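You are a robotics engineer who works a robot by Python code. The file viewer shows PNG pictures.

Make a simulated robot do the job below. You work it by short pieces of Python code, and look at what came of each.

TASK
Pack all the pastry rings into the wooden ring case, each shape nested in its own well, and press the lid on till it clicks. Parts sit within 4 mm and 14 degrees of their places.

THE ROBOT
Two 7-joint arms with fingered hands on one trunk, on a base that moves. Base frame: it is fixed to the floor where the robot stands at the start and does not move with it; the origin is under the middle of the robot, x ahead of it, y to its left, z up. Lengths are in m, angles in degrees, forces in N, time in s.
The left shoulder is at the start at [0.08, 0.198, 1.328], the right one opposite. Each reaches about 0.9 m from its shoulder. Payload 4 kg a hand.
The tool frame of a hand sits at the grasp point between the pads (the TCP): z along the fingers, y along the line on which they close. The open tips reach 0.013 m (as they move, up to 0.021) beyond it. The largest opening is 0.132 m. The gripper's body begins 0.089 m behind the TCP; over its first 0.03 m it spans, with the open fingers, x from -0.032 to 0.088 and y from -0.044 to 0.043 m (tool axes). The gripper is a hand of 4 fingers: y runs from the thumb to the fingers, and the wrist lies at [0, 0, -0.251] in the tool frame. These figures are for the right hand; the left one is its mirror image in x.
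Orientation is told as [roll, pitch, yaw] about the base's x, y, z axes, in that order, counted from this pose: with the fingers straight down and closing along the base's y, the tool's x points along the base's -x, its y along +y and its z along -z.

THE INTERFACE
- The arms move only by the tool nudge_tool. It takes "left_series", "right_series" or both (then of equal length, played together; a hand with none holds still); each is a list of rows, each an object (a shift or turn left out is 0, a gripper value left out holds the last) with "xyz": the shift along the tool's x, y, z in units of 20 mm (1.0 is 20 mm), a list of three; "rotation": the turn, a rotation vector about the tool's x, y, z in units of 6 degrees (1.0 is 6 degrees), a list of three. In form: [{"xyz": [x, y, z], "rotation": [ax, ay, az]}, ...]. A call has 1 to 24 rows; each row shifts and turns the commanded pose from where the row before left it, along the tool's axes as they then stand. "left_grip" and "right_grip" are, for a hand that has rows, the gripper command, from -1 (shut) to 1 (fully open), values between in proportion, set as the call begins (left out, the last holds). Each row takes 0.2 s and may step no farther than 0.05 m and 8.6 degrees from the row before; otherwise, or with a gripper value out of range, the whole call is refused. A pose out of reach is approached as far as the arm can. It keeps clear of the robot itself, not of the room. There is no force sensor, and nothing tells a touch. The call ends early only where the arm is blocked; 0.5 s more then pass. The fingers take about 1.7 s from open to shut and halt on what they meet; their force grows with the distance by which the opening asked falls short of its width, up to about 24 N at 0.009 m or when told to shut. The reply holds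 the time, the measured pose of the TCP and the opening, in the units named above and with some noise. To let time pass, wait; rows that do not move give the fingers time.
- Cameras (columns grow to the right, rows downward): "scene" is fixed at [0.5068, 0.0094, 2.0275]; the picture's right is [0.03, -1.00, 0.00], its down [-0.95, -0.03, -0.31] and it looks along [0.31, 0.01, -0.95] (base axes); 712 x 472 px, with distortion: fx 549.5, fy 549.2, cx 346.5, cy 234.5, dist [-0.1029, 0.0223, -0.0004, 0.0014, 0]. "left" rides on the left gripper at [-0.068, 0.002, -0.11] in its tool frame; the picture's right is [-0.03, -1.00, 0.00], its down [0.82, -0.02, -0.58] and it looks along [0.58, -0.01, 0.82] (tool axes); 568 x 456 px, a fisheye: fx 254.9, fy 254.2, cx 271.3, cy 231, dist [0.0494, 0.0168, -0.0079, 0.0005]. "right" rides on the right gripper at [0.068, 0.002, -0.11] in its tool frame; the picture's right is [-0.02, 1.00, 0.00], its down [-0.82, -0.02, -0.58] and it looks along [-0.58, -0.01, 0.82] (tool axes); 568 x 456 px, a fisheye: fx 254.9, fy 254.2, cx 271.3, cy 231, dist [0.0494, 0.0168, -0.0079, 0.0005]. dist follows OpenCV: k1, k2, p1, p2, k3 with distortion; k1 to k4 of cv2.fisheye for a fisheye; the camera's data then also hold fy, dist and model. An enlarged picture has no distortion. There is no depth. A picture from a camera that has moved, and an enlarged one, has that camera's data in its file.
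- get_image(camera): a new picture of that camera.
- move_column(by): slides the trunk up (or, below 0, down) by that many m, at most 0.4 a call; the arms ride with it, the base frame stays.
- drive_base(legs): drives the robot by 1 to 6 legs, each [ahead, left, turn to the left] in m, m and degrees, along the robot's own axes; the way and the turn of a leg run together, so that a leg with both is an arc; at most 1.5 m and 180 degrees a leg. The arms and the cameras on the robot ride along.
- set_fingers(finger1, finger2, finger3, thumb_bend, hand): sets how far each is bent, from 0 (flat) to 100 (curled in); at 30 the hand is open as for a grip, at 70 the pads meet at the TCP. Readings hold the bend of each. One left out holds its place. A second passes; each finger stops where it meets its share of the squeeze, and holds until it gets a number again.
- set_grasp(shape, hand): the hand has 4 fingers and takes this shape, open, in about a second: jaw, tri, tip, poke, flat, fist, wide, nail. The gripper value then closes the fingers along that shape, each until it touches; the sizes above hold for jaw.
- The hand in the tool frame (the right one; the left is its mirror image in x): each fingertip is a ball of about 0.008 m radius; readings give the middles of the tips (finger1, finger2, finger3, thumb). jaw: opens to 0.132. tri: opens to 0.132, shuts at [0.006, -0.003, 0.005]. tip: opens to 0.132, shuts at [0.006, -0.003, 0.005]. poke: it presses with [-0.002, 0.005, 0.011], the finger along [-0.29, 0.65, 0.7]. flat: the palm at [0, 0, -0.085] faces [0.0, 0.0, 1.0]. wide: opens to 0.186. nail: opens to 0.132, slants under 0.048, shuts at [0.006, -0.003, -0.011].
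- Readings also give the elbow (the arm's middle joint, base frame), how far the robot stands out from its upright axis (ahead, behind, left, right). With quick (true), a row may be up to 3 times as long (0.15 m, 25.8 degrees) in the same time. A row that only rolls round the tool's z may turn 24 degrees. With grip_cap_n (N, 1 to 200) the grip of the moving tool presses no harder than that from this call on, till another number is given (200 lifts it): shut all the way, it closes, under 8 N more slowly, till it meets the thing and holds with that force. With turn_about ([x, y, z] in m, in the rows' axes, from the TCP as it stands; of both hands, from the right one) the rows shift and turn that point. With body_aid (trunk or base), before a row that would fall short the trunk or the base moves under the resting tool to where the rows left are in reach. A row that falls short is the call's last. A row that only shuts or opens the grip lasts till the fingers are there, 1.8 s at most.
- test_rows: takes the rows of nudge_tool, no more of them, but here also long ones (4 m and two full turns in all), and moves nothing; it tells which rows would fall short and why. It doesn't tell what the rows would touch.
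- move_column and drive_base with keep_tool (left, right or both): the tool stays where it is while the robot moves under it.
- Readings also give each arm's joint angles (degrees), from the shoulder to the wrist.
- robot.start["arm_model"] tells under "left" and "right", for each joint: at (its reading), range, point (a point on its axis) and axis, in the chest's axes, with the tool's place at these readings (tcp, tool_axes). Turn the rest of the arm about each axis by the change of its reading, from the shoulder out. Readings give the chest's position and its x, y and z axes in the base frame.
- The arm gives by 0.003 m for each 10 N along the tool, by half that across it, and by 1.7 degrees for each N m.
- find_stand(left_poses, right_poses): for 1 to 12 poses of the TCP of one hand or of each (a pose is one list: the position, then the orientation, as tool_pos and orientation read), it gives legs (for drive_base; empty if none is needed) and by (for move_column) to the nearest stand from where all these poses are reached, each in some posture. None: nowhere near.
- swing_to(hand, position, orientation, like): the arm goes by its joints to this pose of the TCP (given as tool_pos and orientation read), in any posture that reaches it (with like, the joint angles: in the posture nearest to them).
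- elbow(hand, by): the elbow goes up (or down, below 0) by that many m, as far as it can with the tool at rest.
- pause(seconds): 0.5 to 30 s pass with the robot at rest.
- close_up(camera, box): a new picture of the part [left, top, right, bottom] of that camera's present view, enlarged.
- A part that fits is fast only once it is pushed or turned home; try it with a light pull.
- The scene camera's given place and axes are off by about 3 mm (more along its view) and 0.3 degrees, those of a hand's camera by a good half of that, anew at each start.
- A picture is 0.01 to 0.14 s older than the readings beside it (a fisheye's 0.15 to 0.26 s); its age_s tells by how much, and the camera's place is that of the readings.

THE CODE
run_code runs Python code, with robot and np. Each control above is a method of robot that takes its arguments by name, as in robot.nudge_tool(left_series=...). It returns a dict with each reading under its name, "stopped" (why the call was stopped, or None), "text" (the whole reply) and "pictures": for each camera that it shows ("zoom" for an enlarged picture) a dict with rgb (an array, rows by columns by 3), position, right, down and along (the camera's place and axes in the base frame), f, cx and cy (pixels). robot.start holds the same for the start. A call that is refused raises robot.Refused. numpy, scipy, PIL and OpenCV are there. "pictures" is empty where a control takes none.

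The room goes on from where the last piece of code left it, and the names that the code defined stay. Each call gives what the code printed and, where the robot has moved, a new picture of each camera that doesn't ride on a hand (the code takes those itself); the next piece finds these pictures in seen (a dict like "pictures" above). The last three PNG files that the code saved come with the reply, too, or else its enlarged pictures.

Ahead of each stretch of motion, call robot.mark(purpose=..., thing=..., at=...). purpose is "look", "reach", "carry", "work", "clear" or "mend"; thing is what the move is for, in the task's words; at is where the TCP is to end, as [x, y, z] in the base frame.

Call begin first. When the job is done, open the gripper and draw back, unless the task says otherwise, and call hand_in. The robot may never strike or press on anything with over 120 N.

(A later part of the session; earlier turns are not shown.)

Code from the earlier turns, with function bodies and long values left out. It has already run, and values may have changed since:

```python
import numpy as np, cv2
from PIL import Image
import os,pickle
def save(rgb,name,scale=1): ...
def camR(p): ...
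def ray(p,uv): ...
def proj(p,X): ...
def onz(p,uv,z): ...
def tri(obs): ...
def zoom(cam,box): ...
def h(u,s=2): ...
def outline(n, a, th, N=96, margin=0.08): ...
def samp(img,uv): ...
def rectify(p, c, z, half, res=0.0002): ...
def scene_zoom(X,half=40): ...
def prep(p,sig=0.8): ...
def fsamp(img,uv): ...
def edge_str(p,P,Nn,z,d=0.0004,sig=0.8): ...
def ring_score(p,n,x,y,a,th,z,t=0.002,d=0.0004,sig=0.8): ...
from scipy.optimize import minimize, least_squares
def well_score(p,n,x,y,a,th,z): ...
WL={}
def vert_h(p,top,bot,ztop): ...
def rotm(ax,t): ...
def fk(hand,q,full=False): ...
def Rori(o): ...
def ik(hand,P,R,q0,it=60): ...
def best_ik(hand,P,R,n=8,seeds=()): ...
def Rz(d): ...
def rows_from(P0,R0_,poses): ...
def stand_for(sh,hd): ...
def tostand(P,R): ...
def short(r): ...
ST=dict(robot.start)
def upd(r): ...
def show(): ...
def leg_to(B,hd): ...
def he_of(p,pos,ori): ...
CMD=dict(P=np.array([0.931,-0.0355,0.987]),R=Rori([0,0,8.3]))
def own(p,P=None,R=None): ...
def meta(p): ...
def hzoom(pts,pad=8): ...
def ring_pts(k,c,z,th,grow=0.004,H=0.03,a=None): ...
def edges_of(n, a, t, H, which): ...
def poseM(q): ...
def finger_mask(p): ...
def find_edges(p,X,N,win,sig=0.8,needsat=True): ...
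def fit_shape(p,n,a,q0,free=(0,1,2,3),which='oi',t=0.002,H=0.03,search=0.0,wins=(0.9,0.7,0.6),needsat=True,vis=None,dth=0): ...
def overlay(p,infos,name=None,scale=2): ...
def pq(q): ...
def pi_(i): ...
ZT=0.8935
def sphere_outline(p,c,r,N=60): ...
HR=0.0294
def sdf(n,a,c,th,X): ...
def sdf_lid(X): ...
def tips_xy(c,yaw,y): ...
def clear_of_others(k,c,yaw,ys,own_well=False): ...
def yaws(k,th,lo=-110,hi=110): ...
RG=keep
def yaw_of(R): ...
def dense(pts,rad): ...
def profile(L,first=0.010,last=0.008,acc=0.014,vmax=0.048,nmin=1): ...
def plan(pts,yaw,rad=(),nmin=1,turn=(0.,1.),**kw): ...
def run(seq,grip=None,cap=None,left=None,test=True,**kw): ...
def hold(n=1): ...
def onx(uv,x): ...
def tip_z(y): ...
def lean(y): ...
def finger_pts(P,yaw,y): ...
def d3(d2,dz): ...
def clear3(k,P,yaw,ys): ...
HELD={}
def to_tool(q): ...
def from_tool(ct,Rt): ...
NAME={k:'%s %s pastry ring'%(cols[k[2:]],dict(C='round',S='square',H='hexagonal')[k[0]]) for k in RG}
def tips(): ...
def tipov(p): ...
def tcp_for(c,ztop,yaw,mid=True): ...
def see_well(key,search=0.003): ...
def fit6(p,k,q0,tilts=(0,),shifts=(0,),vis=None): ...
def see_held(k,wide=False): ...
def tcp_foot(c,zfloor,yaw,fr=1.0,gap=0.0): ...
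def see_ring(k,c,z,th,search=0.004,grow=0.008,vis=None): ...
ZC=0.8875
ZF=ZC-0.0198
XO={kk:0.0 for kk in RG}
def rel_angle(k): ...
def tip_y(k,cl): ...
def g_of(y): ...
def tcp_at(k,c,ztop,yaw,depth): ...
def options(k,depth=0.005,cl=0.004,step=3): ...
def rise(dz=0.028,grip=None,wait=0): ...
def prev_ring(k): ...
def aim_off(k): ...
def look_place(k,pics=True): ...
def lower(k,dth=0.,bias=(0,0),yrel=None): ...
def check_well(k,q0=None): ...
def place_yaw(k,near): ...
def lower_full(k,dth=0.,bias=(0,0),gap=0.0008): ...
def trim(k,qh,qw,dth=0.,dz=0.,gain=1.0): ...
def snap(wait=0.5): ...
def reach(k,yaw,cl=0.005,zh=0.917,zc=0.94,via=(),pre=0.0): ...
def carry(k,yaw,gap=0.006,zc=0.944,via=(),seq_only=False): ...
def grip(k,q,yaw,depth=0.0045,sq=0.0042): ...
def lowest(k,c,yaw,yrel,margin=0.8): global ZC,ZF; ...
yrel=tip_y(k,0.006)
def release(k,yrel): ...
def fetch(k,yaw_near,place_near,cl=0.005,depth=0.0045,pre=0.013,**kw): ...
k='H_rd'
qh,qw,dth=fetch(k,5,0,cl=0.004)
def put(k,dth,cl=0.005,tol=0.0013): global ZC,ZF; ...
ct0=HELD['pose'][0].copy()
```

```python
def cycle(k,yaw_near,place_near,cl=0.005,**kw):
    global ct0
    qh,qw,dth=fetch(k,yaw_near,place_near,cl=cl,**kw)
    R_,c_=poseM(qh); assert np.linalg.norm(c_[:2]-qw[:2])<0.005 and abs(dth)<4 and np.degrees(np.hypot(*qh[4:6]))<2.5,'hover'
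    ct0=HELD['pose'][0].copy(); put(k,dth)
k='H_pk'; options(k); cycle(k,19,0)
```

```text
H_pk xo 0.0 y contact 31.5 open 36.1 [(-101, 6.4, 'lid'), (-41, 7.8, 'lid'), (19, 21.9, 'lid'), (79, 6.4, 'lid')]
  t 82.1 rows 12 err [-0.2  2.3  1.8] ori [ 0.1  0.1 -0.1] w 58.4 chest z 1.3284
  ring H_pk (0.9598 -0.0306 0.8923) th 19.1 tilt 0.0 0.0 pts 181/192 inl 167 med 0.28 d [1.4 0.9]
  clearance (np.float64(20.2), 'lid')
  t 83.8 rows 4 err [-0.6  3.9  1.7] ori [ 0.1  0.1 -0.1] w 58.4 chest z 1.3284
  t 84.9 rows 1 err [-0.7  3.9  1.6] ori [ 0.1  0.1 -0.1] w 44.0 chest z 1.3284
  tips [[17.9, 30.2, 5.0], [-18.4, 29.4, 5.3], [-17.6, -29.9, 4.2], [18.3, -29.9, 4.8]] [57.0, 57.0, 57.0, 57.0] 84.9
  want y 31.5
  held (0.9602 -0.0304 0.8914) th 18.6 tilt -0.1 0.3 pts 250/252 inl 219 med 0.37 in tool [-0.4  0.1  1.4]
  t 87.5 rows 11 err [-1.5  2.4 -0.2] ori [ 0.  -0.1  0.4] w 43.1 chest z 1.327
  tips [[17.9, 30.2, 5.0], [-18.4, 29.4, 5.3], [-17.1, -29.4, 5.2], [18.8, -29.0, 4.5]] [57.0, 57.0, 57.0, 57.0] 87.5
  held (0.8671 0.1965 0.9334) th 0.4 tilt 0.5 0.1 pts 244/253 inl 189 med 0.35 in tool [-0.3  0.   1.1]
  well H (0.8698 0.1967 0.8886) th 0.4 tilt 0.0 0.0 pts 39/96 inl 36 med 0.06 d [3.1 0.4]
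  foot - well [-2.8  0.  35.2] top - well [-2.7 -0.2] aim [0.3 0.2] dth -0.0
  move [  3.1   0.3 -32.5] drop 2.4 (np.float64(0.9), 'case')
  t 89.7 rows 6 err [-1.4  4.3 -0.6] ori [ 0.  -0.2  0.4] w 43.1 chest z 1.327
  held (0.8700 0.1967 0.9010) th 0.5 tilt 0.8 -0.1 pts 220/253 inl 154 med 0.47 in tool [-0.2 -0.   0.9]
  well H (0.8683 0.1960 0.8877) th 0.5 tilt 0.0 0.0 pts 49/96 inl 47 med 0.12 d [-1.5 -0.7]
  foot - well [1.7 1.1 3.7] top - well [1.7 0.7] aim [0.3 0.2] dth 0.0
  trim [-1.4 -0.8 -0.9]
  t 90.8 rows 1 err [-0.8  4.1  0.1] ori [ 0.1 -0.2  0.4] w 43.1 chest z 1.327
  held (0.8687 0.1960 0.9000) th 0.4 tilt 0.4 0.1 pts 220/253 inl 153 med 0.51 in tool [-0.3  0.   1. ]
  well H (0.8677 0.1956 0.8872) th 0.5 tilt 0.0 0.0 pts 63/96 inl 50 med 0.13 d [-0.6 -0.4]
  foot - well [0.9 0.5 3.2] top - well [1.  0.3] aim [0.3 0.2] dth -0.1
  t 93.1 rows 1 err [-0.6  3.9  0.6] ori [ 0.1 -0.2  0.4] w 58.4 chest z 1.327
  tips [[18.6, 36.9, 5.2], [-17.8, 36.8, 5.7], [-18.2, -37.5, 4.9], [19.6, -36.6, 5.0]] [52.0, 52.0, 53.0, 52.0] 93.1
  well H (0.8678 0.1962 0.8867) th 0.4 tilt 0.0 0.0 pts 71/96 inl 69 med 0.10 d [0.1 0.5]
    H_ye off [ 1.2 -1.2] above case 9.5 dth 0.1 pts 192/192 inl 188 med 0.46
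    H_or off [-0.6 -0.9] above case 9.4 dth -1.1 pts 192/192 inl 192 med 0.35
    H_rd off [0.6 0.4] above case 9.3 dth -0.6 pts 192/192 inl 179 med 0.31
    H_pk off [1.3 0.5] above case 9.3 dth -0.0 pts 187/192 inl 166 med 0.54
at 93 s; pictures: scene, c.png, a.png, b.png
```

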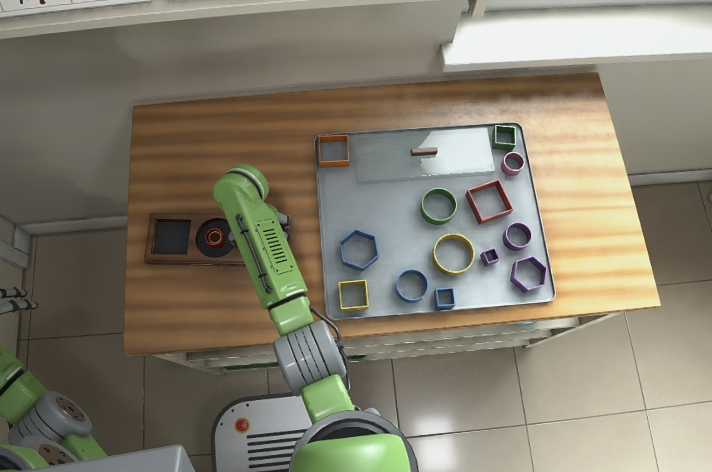

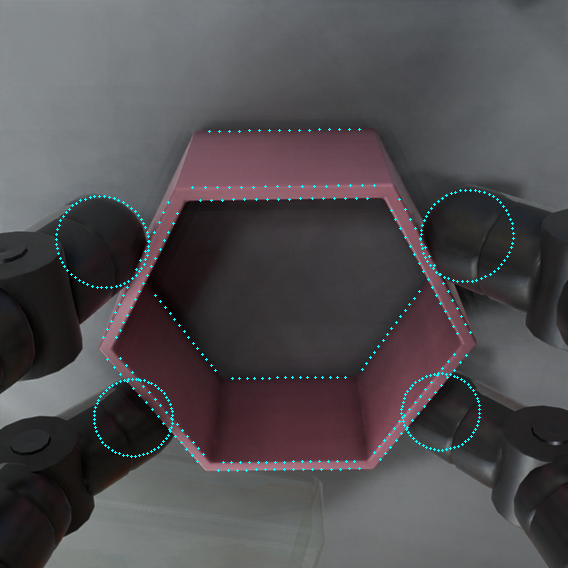

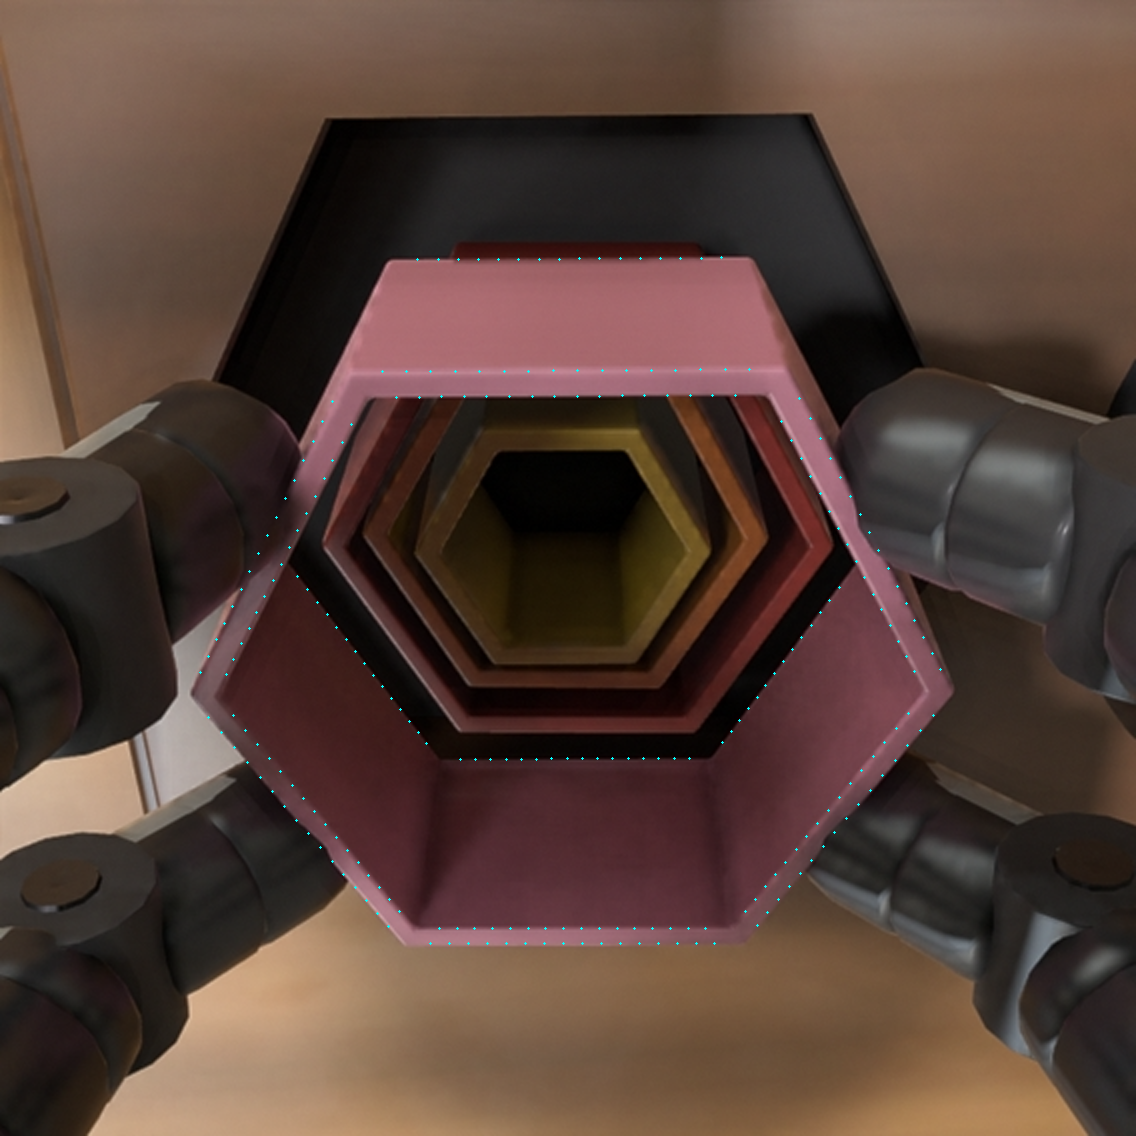

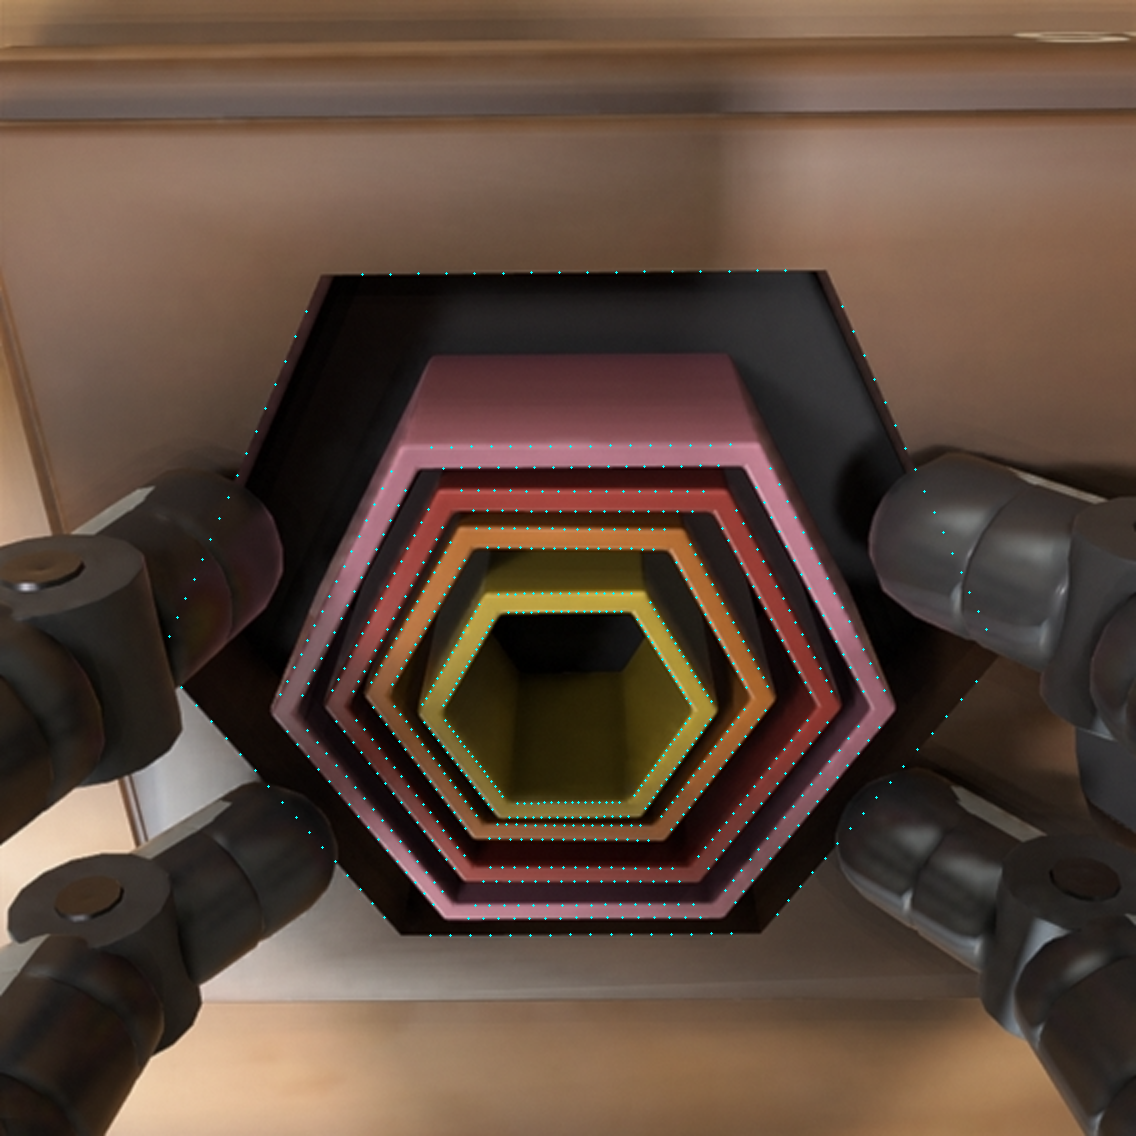

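```python
def hidden_by_held(p,X):
    if HELD.get('k') is None or RG[HELD['k']]['at']!='hand': return np.zeros(len(X),bool)
    r=RG[HELD['k']]; q=from_tool(*HELD['pose']); cam=np.array(p['position']); d=cam-X; S=[]
    for z in np.linspace(q[2]-HR,q[2],12):
        t=np.clip((z-X[:,2])/d[:,2],0,1); S.append(np.where(z>=X[:,2]-0.003,sdf(r['n'],r['a'],q[:2],q[3],X+d*t[:,None]),np.nan))
    S=np.array(S); S=np.where(np.isnan(S),S[-1],S)
    return ~((S.max(0)<-0.0032)|(S.min(0)>0.0012))
def hidden_by_fingers(p,X):
    cam=np.array(p['position']); d=X-cam; d/=np.linalg.norm(d,axis=1,keepdims=True); hid=np.zeros(len(X),bool)
    for t in ST['right_fingertips']:
        y=abs(t[1]); sg=np.sign(t[1]); a=np.array([t[0],y,t[2]]); b=a+0.023*np.array([0,np.sin(lean(y)),-np.cos(lean(y))]); c=np.array([t[0],0.0425+0.21*y,-0.045]); e=np.array([t[0],0.04,-0.085])
        for A,B,r0,r1 in ((a,b,0.0085,0.012),(b,c,0.012,0.014),(c,e,0.014,0.015)):
            for s in np.linspace(0,1,7):
                C=CMD['P']+CMD['R']@((A+(B-A)*s)*[1,sg,1])-cam; hid|=np.linalg.norm(np.cross(d,C),axis=1)<r0+(r1-r0)*s
    return hid
def see_well(key,search=0.004):
    w=WL[key]; n=w['n']; P,_=outline(n,w['a']+0.006,w['th'],48,0); p=hzoom(np.c_[P+w['c'],np.full(len(P),ZC)])
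    P,Nn=outline(n,w['a'],w['th'],144); XL=[np.c_[P,np.zeros(len(P))]]; NL=[Nn]; rings=[j for j,r in RG.items() if r['at']=='well' and j[0]==key]
    for j in rings:
        r=RG[j]
        for a in (r['a'],r['a']-0.002):
            P,Nn=outline(n,a,w['th']+r.get('dth',0),48); XL.append(np.c_[P+r['off'],np.full(len(P),0.0094)]); NL.append(Nn)
    isw=np.arange(sum(map(len,XL)))<len(XL[0]); XL=np.vstack(XL); NL=np.c_[np.vstack(NL),np.zeros(len(XL))]
    def W(v): R=rotm([0,0,1],v[3]*0.02); return XL@R.T+np.r_[w['c'],ZC]+v[:3]*1e-3,NL@R.T
    def vis(X):
        v=~hidden_by_held(p,X)&~hidden_by_fingers(p,X)
        if rings:
            r=RG[max(rings,key=lambda j:RG[j]['a'])]; d=np.array(p['position'])-X; c=X[isw][:,:2].mean(0)+r['off']
            v&=~(isw&(np.min([sdf(n,r['a'],c,w['th']+r.get('dth',0),X+d*(z/d[:,2:3])) for z in (0.003,0.006,0.0094)],axis=0)<0.0008))
        return v
    X,N=W(np.zeros(4)); m=vis(X); img=prep(p,1.0); g=np.arange(-search,search+1e-9,0.0006); G=np.array([(x,y,0) for x in g for y in g]); best=(-1,None)
    for dz in (-0.0012,0,0.0012):
        XX=(X[m][None]+G[:,None]+[0,0,dz]).reshape(-1,3); NN=np.tile(N[m],(len(G),1))
        s=np.sqrt(np.linalg.norm(fsamp(img,proj(p,XX+NN*5e-4))-fsamp(img,proj(p,XX-NN*5e-4)),axis=1)).reshape(len(G),-1).mean(1); i=s.argmax()
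        if s[i]>best[0]: best=(s[i],np.r_[(G[i]+[0,0,dz])*1e3,0])
    v=best[1]
    for win in (1.0,0.9,0.7,0.6):
        X,N=W(v); e,n2,ok,gg=find_edges(p,X,N,win); m=vis(X); ok&=m
        fr=[0,1,2,3] if n else [0,1,2]
        def res(u): vv=v.copy(); vv[fr]+=u; return np.sum((proj(p,W(vv)[0][ok])-e[ok])*n2[ok],1)*np.where(isw[ok],1.5,1)
        s=least_squares(res,np.zeros(len(fr)),loss='cauchy',f_scale=0.8); v[fr]+=s.x
    r=s.fun; q=np.r_[np.r_[w['c'],ZC]+v[:3]*1e-3,w['th']+v[3]*0.02,0,0]
    inf=dict(n=int(ok.sum()),nv=int(m.sum()),inl=int((np.abs(r)<1).sum()),med=float(np.median(np.abs(r))),uv=proj(p,W(v)[0][m]))
    print('  well',key,pq(q),pi_(inf),'(well pts %d)'%(ok&isw).sum(),'d',((q[:2]-w['c'])*1e3).round(1)); return p,q,inf
see_well_joint=see_well
def see_well_only(key,search=0.002):
    keep={j:r['at'] for j,r in RG.items()}
    big=[j for j,r in RG.items() if r['at']=='well' and j[0]==key]
    return see_well_joint(key,search)
def check_well(k,q0=None,name='b.png'):
    global ZC,ZF
    key=k[0]; was=RG[k]['at']
    if q0 is not None: RG[k]['at']='placing'
    pw,qw,iw=see_well(key,search=0.003); WL[key]['c']=qw[:2].copy(); WL[key]['z']=qw[2]; infs=[iw]; ZC=qw[2]; ZF=ZC-0.0198
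    if WL[key]['n']: WL[key]['th']=qw[3]
    if q0 is not None:
        n=RG[k]['n']; RG[k].update(at='well',off=q0[:2]-qw[:2],dth=((q0[3]-qw[3]+np.pi/n)%(2*np.pi/n)-np.pi/n) if n else 0)
    for j in sorted([j for j,r in RG.items() if r['at']=='well' and j[0]==key],key=lambda j:RG[j]['a']):
        r=RG[j]; n=r['n']; best=None
        for d in [(0,0,0)]+([(.0012,0,0),(-.0012,0,0),(0,.0012,0),(0,-.0012,0),(0,0,.002),(0,0,.004)] if j==k else []):
            q,inf=fit_shape(pw,n,r['a'],[*(np.r_[qw[:2]+r['off'],qw[2]+0.0094]+d),qw[3]+r.get('dth',0)],H=HR,wins=(0.9,0.9,0.7,0.6),vis=lambda X:~hidden_by_fingers(pw,X))
            if best is None or inf['inl']>best[1]['inl']: best=(q,inf)
        q,inf=best; infs.append(inf)
        r.update(c=q[:2].copy(),z=q[2],th=q[3],off=q[:2]-qw[:2],dth=(q[3]-qw[3]) if n else 0)
        print('   ',j,'off',(r['off']*1e3).round(1),'above case %.1f'%((q[2]-qw[2])*1e3),'dth %.1f'%np.degrees(r['dth']),pi_(inf))
    overlay(pw,infs,name)
for j,r in RG.items():
    if r['at']=='well' and r['n']: r['dth']=(r['th']-WL[j[0]]['th']+np.pi/r['n'])%(2*np.pi/r['n'])-np.pi/r['n']
check_well('H_pk')
k='H_pu'; qh,qw,dth=fetch(k,18,0)
```

```text
well H (0.8678 0.1962 0.8867) th 0.4 tilt 0.0 0.0 pts 479/481 inl 442 med 0.33 (well pts 96) d [-0. -0.]
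    H_ye off [ 1.2 -1.2] above case 9.5 dth 0.2 pts 192/192 inl 186 med 0.51
    H_or off [-0.6 -0.9] above case 9.4 dth -1.1 pts 192/192 inl 192 med 0.36
    H_rd off [0.6 0.4] above case 9.3 dth -0.6 pts 192/192 inl 190 med 0.33
    H_pk off [1.3 0.5] above case 9.3 dth -0.1 pts 187/192 inl 165 med 0.54
  t 97.6 rows 19 err [ 2.5  1.6 -0.9] ori [0.1 0.2 0.2] w 69.7 chest z 1.328
  ring H_pu (0.8053 -0.3800 0.8943) th 17.9 tilt 0.0 0.0 pts 173/192 inl 166 med 0.28 d [-1.4  2.9]
  clearance (np.float64(22.5), 'S_pu')
  t 98.7 rows 4 err [1.6 1.6 0.3] ori [0.2 0.2 0.4] w 69.7 chest z 1.328
  t 100.2 rows 1 err [1.  1.8 0.7] ori [0.1 0.2 0.4] w 55.6 chest z 1.328
  tips [[18.2, 36.0, 4.9], [-17.7, 34.9, 4.8], [-17.5, -35.5, 5.7], [17.8, -35.8, 4.6]] [53.0, 54.0, 54.0, 53.0] 100.2
  want y 37.2
  held (0.8054 -0.3797 0.8933) th 17.6 tilt 0.0 -0.8 pts 218/256 inl 204 med 0.14 in tool [-0.1  0.3  1.5]
  t 104.8 rows 18 err [0.1 2.4 0.4] ori [-0.1  0.1  0.3] w 55.5 chest z 1.3228
  tips [[18.2, 36.0, 4.9], [-17.7, 34.9, 4.8], [-18.0, -33.8, 4.6], [17.8, -35.8, 4.6]] [53.0, 54.0, 54.0, 53.0] 104.8
  held (0.8681 0.1965 0.9322) th 0.6 tilt 0.2 -0.0 pts 232/255 inl 187 med 0.51 in tool [-0.3  0.2  1.5]
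  well H (0.8671 0.1975 0.8868) th 0.5 tilt 0.0 0.0 pts 396/404 inl 346 med 0.40 (well pts 83) d [-0.7  1.3]
  foot - well [ 1.  -0.9 35.7] top - well [ 1. -1.] aim [0.6 0.3] dth 0.1
at 105 s; pictures: scene, c.png, b.png, a.png
```

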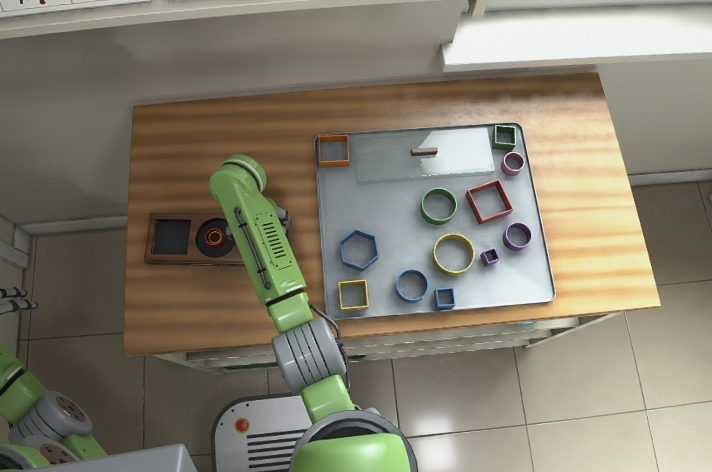

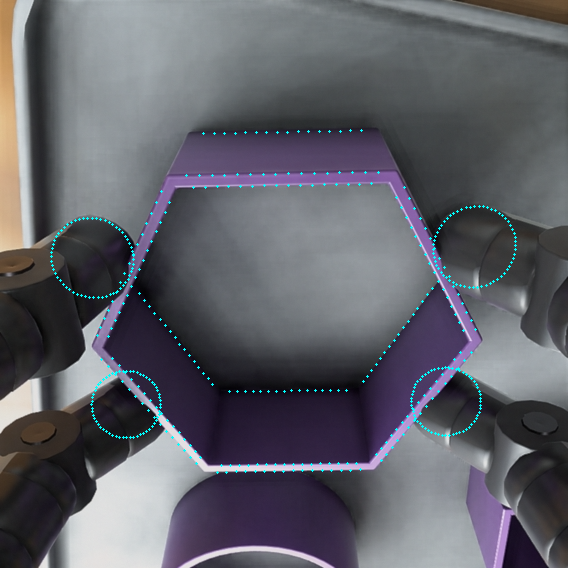

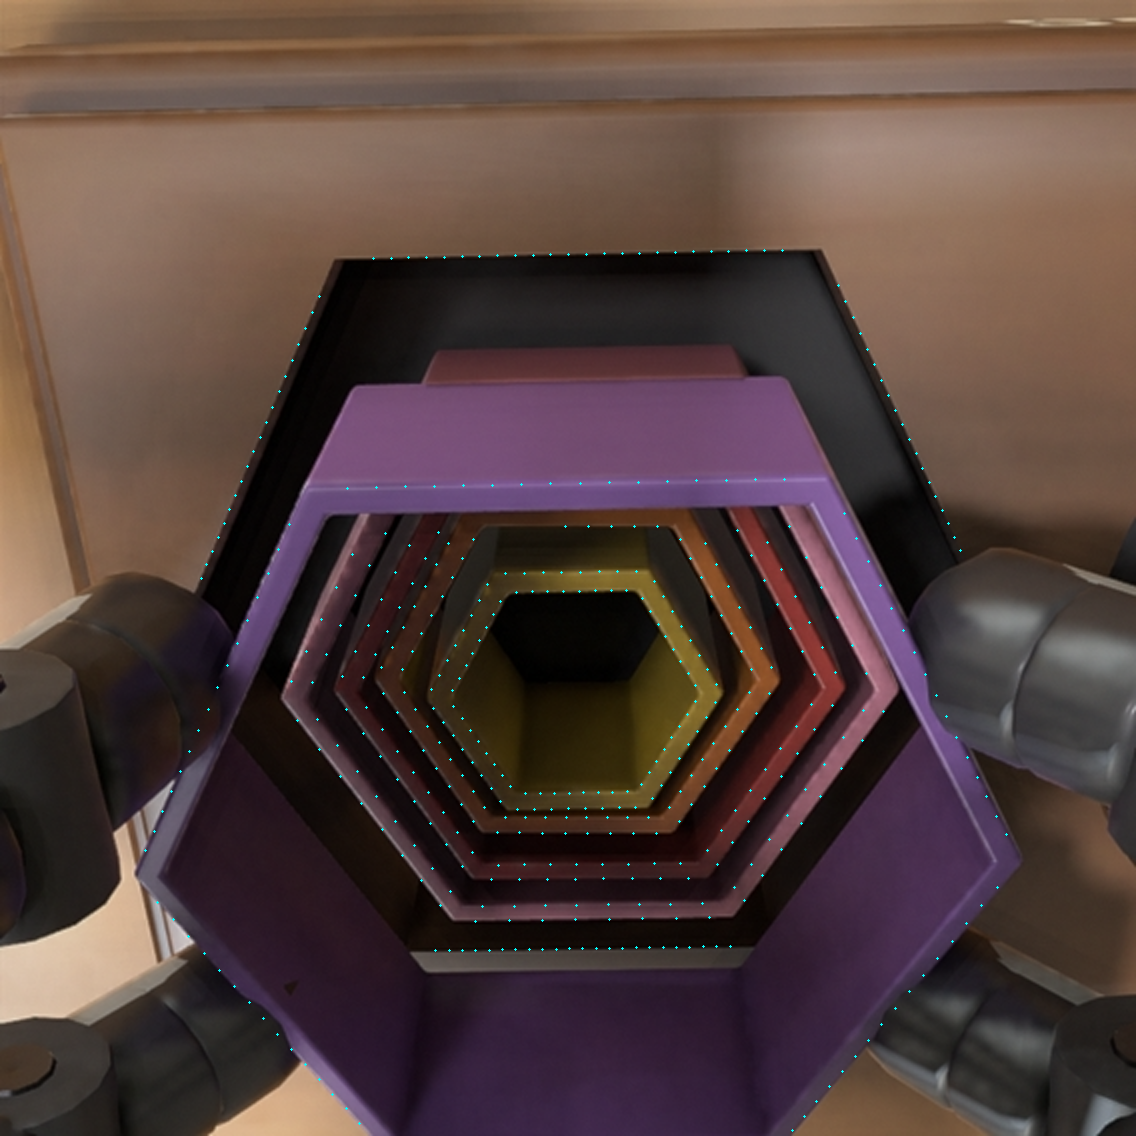

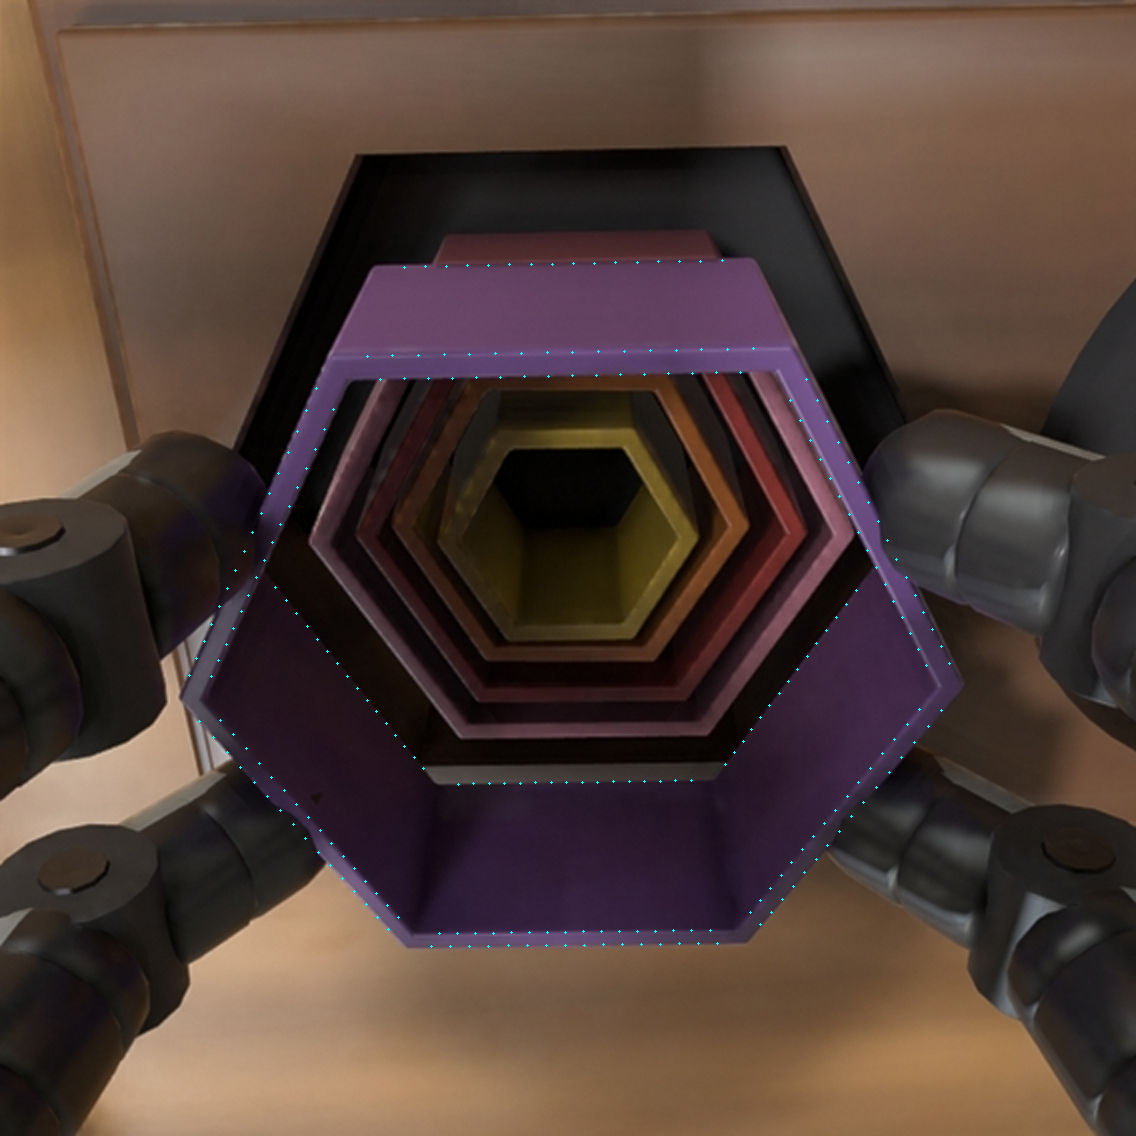

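```python
ct0=HELD['pose'][0].copy(); put(k,dth); os.replace('b.png','d.png')
assert max(np.linalg.norm(r['off']) for j,r in RG.items() if r['at']=='well' and j[0]=='H')<0.003 and RG[k]['z']-ZC<0.0108
k='H_bl'; qh,qw,dth=fetch(k,-18,0,depth=0.005)
save(np.array(Image.open('d.png')),'a.png')
```

```text
move [ -0.4   1.2 -33.6] drop 2.0 (np.float64(0.8), 'case')
  t 106.7 rows 5 err [-0.3  4.2  1.9] ori [ 0.2 -0.1  0.6] w 55.1 chest z 1.323
  held (0.8675 0.1975 0.8989) th 0.5 tilt 0.4 0.0 pts 196/255 inl 170 med 0.43 in tool [-0.   0.   1.1]
  well H (0.8671 0.1961 0.8861) th 0.5 tilt 0.0 0.0 pts 426/428 inl 401 med 0.35 (well pts 44) d [ 0.  -1.4]
  foot - well [0.3 1.6 3.2] top - well [0.3 1.4] aim [0.6 0.3] dth 0.0
  trim [ 0.3 -1.3 -0.6]
  t 107.6 rows 1 err [0.  4.2 3. ] ori [ 0.3 -0.1  0.6] w 55.1 chest z 1.3229
  held (0.8678 0.1964 0.8983) th 0.5 tilt 0.4 0.2 pts 202/255 inl 163 med 0.42 in tool [-0.   0.2  1.1]
  well H (0.8678 0.1955 0.8854) th 0.5 tilt 0.0 0.0 pts 427/427 inl 400 med 0.37 (well pts 45) d [ 0.6 -0.6]
  foot - well [-0.1  1.1  3.3] top - well [0.1 0.9] aim [0.6 0.3] dth 0.0
  t 109.6 rows 1 err [-0.7  2.9  3.7] ori [ 0.1 -0.1  0.6] w 72.7 chest z 1.323
  tips [[17.6, 44.9, 5.0], [-17.8, 46.8, 5.3], [-18.0, -44.7, 4.6], [18.0, -43.3, 5.2]] [47.0, 46.0, 47.0, 48.0] 109.6
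  well H (0.8679 0.1966 0.8856) th 0.4 tilt 0.0 0.0 pts 476/510 inl 435 med 0.32 (well pts 93) d [0.2 1.1]
    H_ye off [ 1.2 -1.1] above case 9.6 dth 0.1 pts 192/192 inl 181 med 0.50
    H_or off [-0.6 -0.8] above case 9.5 dth -1.1 pts 192/192 inl 192 med 0.42
    H_rd off [0.6 0.5] above case 9.4 dth -0.6 pts 192/192 inl 184 med 0.34
    H_pk off [1.2 0.5] above case 9.4 dth -0.1 pts 191/192 inl 176 med 0.52
    H_pu off [ 0.2 -0.4] above case 9.6 dth -0.9 pts 192/192 inl 157 med 0.53
  t 112.6 rows 12 err [-1.1  2.8 -0.3] ori [-0.2  0.1  0.4] w 83.3 chest z 1.3204
  ring H_bl (0.8509 -0.0134 0.8932) th -18.6 tilt 0.0 0.0 pts 184/192 inl 167 med 0.32 d [2.1 0.6]
  clearance (np.float64(36.0), 'S_ye')
  t 113.8 rows 4 err [-1.   2.6 -0.9] ori [-0.2  0.1  0.4] w 83.3 chest z 1.318
  t 115.2 rows 1 err [-1.1  2.6 -0.8] ori [-0.2  0.1  0.4] w 65.8 chest z 1.318
  tips [[17.8, 41.0, 5.0], [-18.2, 39.6, 4.3], [-18.1, -40.5, 4.5], [18.9, -42.3, 5.0]] [50.0, 51.0, 50.0, 50.0] 115.2
  want y 43.0
  held (0.8510 -0.0138 0.8944) th -18.3 tilt 0.4 -0.5 pts 250/256 inl 235 med 0.32 in tool [-0.2 -0.3 -1.3]
  t 117.6 rows 10 err [-1.4  4.4 -0.2] ori [-0.3  0.   0.3] w 65.7 chest z 1.3188
  tips [[17.8, 41.0, 5.0], [-18.2, 39.6, 4.3], [-18.1, -40.5, 4.5], [18.7, -41.5, 4.9]] [50.0, 51.0, 50.0, 50.0] 117.6
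  held (0.8679 0.1961 0.9305) th 0.4 tilt 0.7 -0.1 pts 252/256 inl 223 med 0.31 in tool [-0.4 -0.4 -0.9]
  well H (0.8680 0.1962 0.8882) th 0.5 tilt 0.0 0.0 pts 513/524 inl 456 med 0.43 (well pts 74) d [ 0.1 -0.4]
  foot - well [-0.   0.3 32.7] top - well [-0.1 -0.1] aim [ 0.  -0.1] dth -0.1
at 118 s; pictures: scene, c.png, b.png, a.png
```

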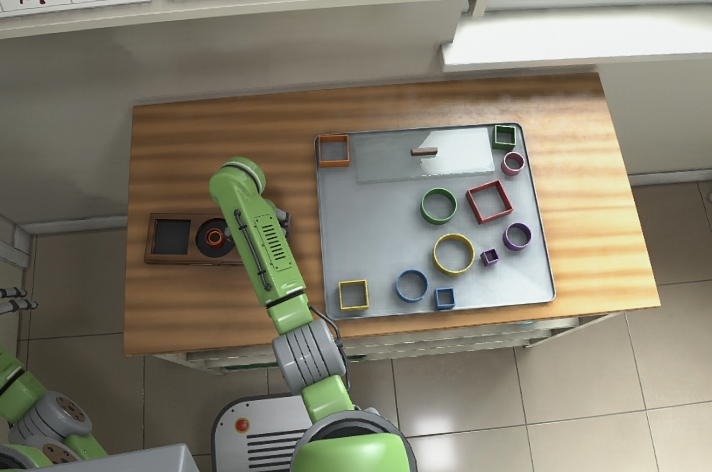

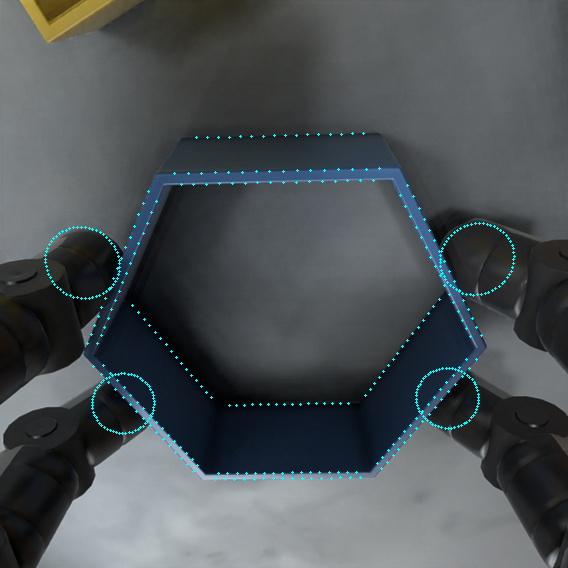

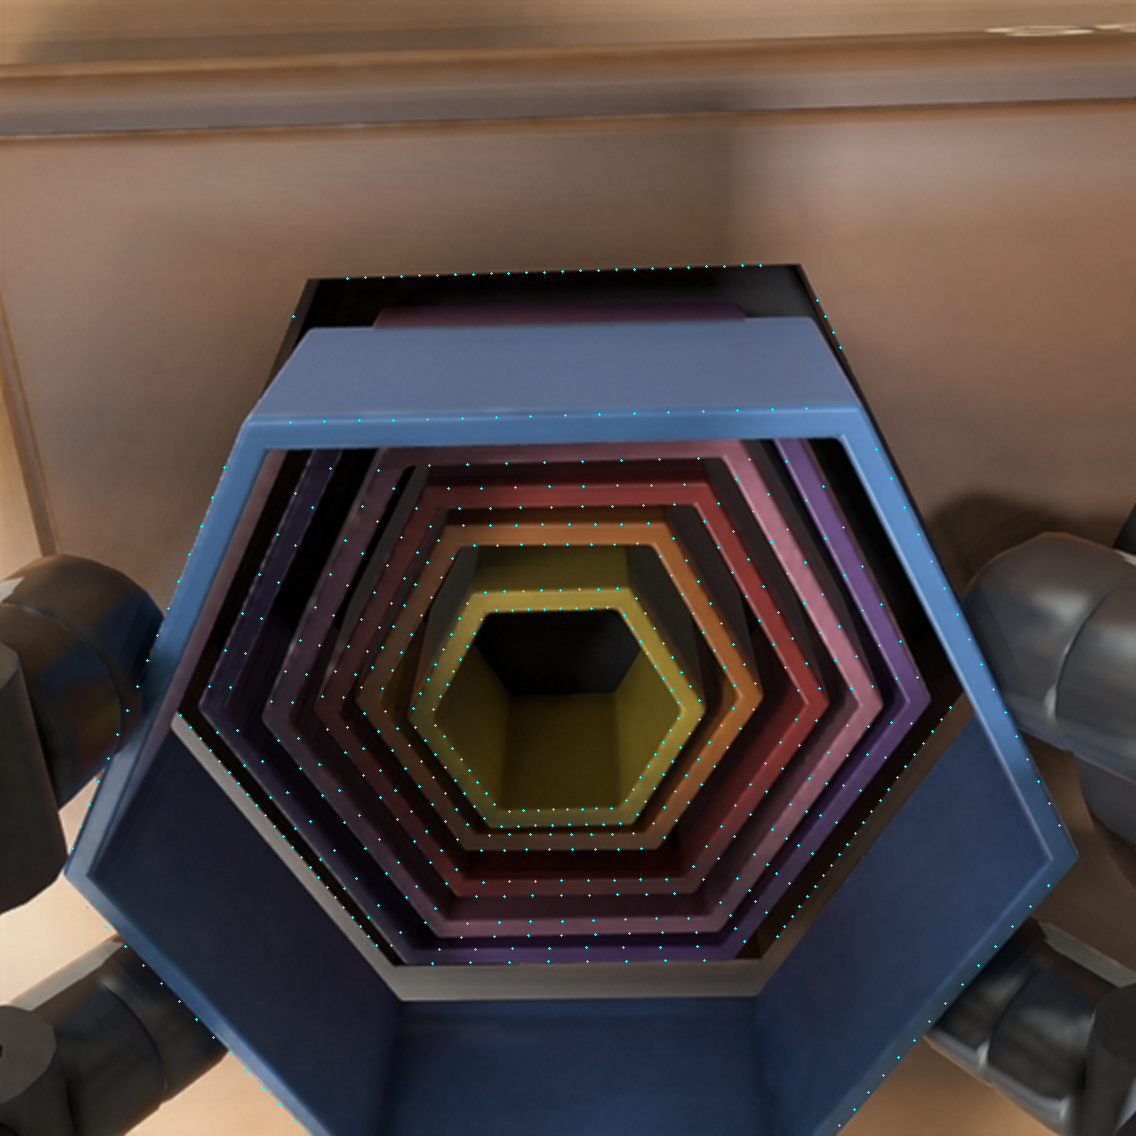

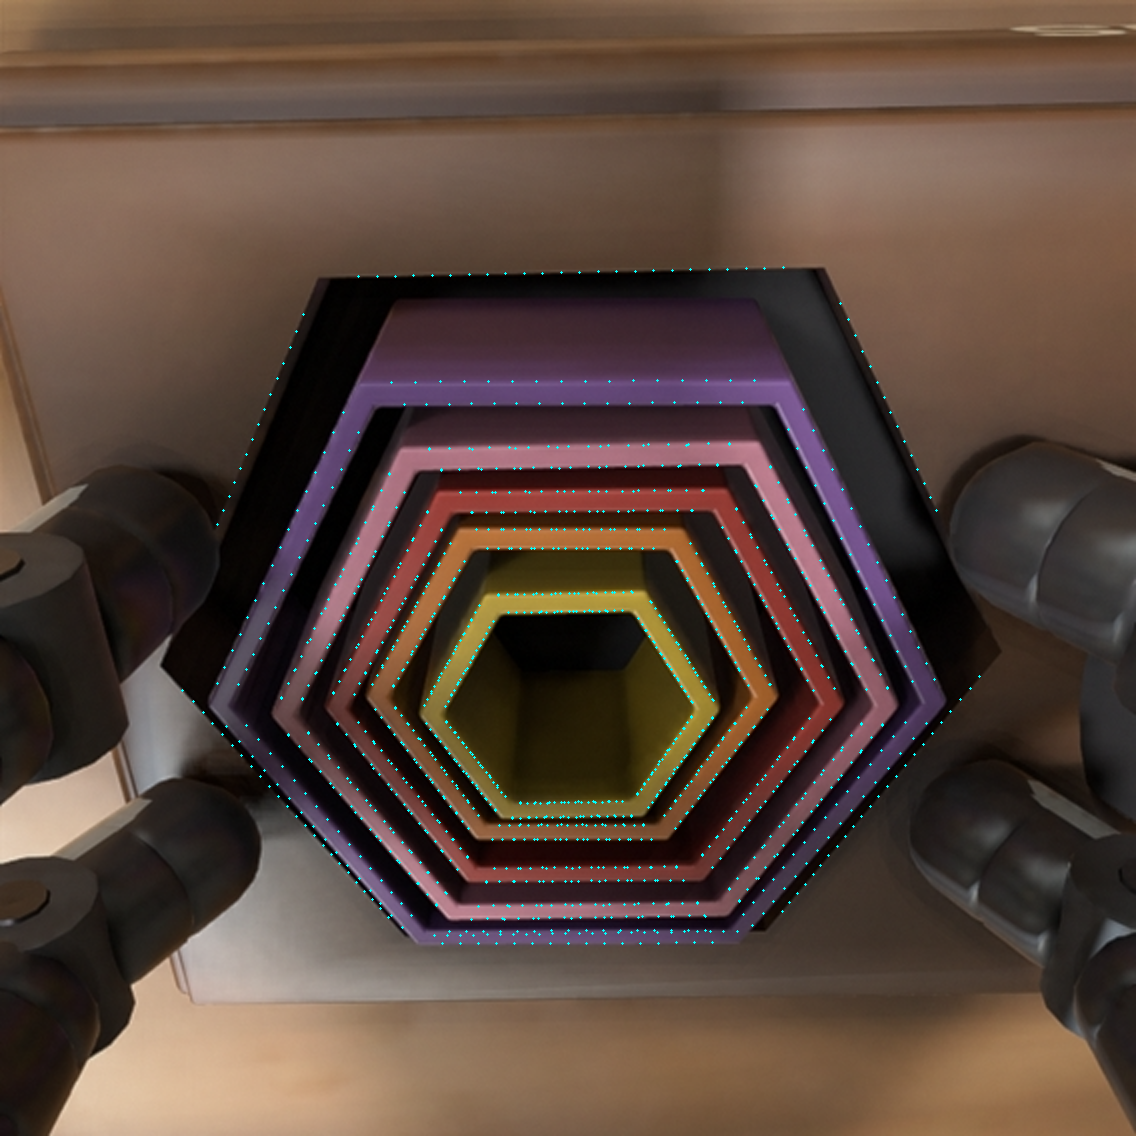

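```python
def lowest(k,c,yaw,yrel,margin=2.3):
    global ZC,ZF
    ZC=WL[k[0]]['z']; ZF=ZC-0.0198
    P=tcp_foot(c,ZF,yaw,fr=0.6,gap=0.0012); z0=P[2]; yc=tip_y(k,0)
    def bad():
        d,w=clear3(k,P,yaw,[yc-0.002,yc,yrel]); return d<margin
    while bad() and P[2]<z0+0.012: P[2]+=0.0002
    return P,P[2]-z0+0.0012
def put(k,dth,cl=0.005,tol=0.0015,bias=(-0.0002,-0.0005)):
    global ZC,ZF
    yrel=tip_y(k,cl); lower(k,dth,yrel=yrel,bias=bias); qh,qw,dth=look_place(k,pics=True)
    R_,c_=poseM(qh); mid=c_-R_[:,2]*HR*0.7; err=np.linalg.norm(qw[:2]+aim_off(k)-mid[:2])
    assert abs(HELD['pose'][0][2]-ct0[2])<0.0025 and np.degrees(np.hypot(*qh[4:6]))<3.5 and err<0.0035 and qh[2]-qw[2]<0.019, 'check'
    P,drop=lowest(k,qw[:2]+aim_off(k),CMD['yaw'],yrel); dz=min(0,P[2]-CMD['P'][2]); 
    if (err>tol and np.linalg.norm(qw[:2]-mid[:2])>tol) or dz<-0.002:
        trim(k,qh,qw,0,dz); qh,qw,dth=look_place(k,pics=False)
    release(k,yrel)
ct0=HELD['pose'][0].copy(); put(k,dth,cl=0.004)
for xo in (0.018,-0.018): XO['S_pu']=xo; options('S_pu')
options('S_bl')
```

```text
move [ -0.1  -0.7 -26.6] drop 5.6 (np.float64(2.3), 'case')
  t 119.5 rows 5 err [1.  3.6 0. ] ori [-0.2 -0.1  0.2] w 65.7 chest z 1.3188
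  held (0.8679 0.1954 0.9038) th 0.4 tilt 0.6 -0.4 pts 211/256 inl 183 med 0.40 in tool [-0.4 -0.4 -0.8]
  well H (0.8674 0.1962 0.8869) th 0.6 tilt 0.0 0.0 pts 508/509 inl 469 med 0.38 (well pts 36) d [-0.6 -0. ]
  foot - well [ 0.6 -0.5  7.3] top - well [ 0.4 -0.8] aim [ 0.  -0.1] dth -0.2
  t 121.1 rows 1 err [ 0.8  3.7 -0.5] ori [-0.2 -0.1  0.2] w 78.4 chest z 1.3188
  tips [[17.6, 48.0, 5.3], [-18.3, 47.0, 4.9], [-17.8, -47.3, 4.3], [18.6, -48.2, 5.3]] [46.0, 46.0, 46.0, 47.0] 121.1
  well H (0.8674 0.1961 0.8876) th 0.6 tilt 0.0 0.0 pts 557/592 inl 489 med 0.35 (well pts 77) d [-0.  -0.1]
    H_ye off [ 1.2 -1.1] above case 9.5 dth 0.1 pts 192/192 inl 188 med 0.45
    H_or off [-0.6 -0.9] above case 9.4 dth -1.2 pts 192/192 inl 192 med 0.33
    H_rd off [0.6 0.5] above case 9.3 dth -0.6 pts 192/192 inl 184 med 0.30
    H_pk off [1.2 0.5] above case 9.3 dth -0.1 pts 191/192 inl 176 med 0.46
    H_pu off [ 0.3 -0.3] above case 9.4 dth -1.0 pts 191/192 inl 163 med 0.52
    H_bl off [ 0.5 -0.5] above case 9.5 dth -0.7 pts 192/192 inl 159 med 0.39
S_pu xo 0.018 y contact 21.3 open 25.3 [(-69, 4.0, 'C_pu'), (21, -5.9, 'C_ye'), (111, -12.4, 'C_ye')]
S_pu xo -0.018 y contact 21.3 open 25.3 [(-69, -12.4, 'C_ye'), (21, 2.0, 'C_ye'), (111, 4.0, 'C_pu')]
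S_bl xo 0.0 y contact 26.3 open 30.3 [(-84, 7.5, 'C_bl'), (6, -5.0, 'C_bl'), (96, 7.5, 'C_bl')]
at 121 s; pictures: scene, a.png, b.png
```

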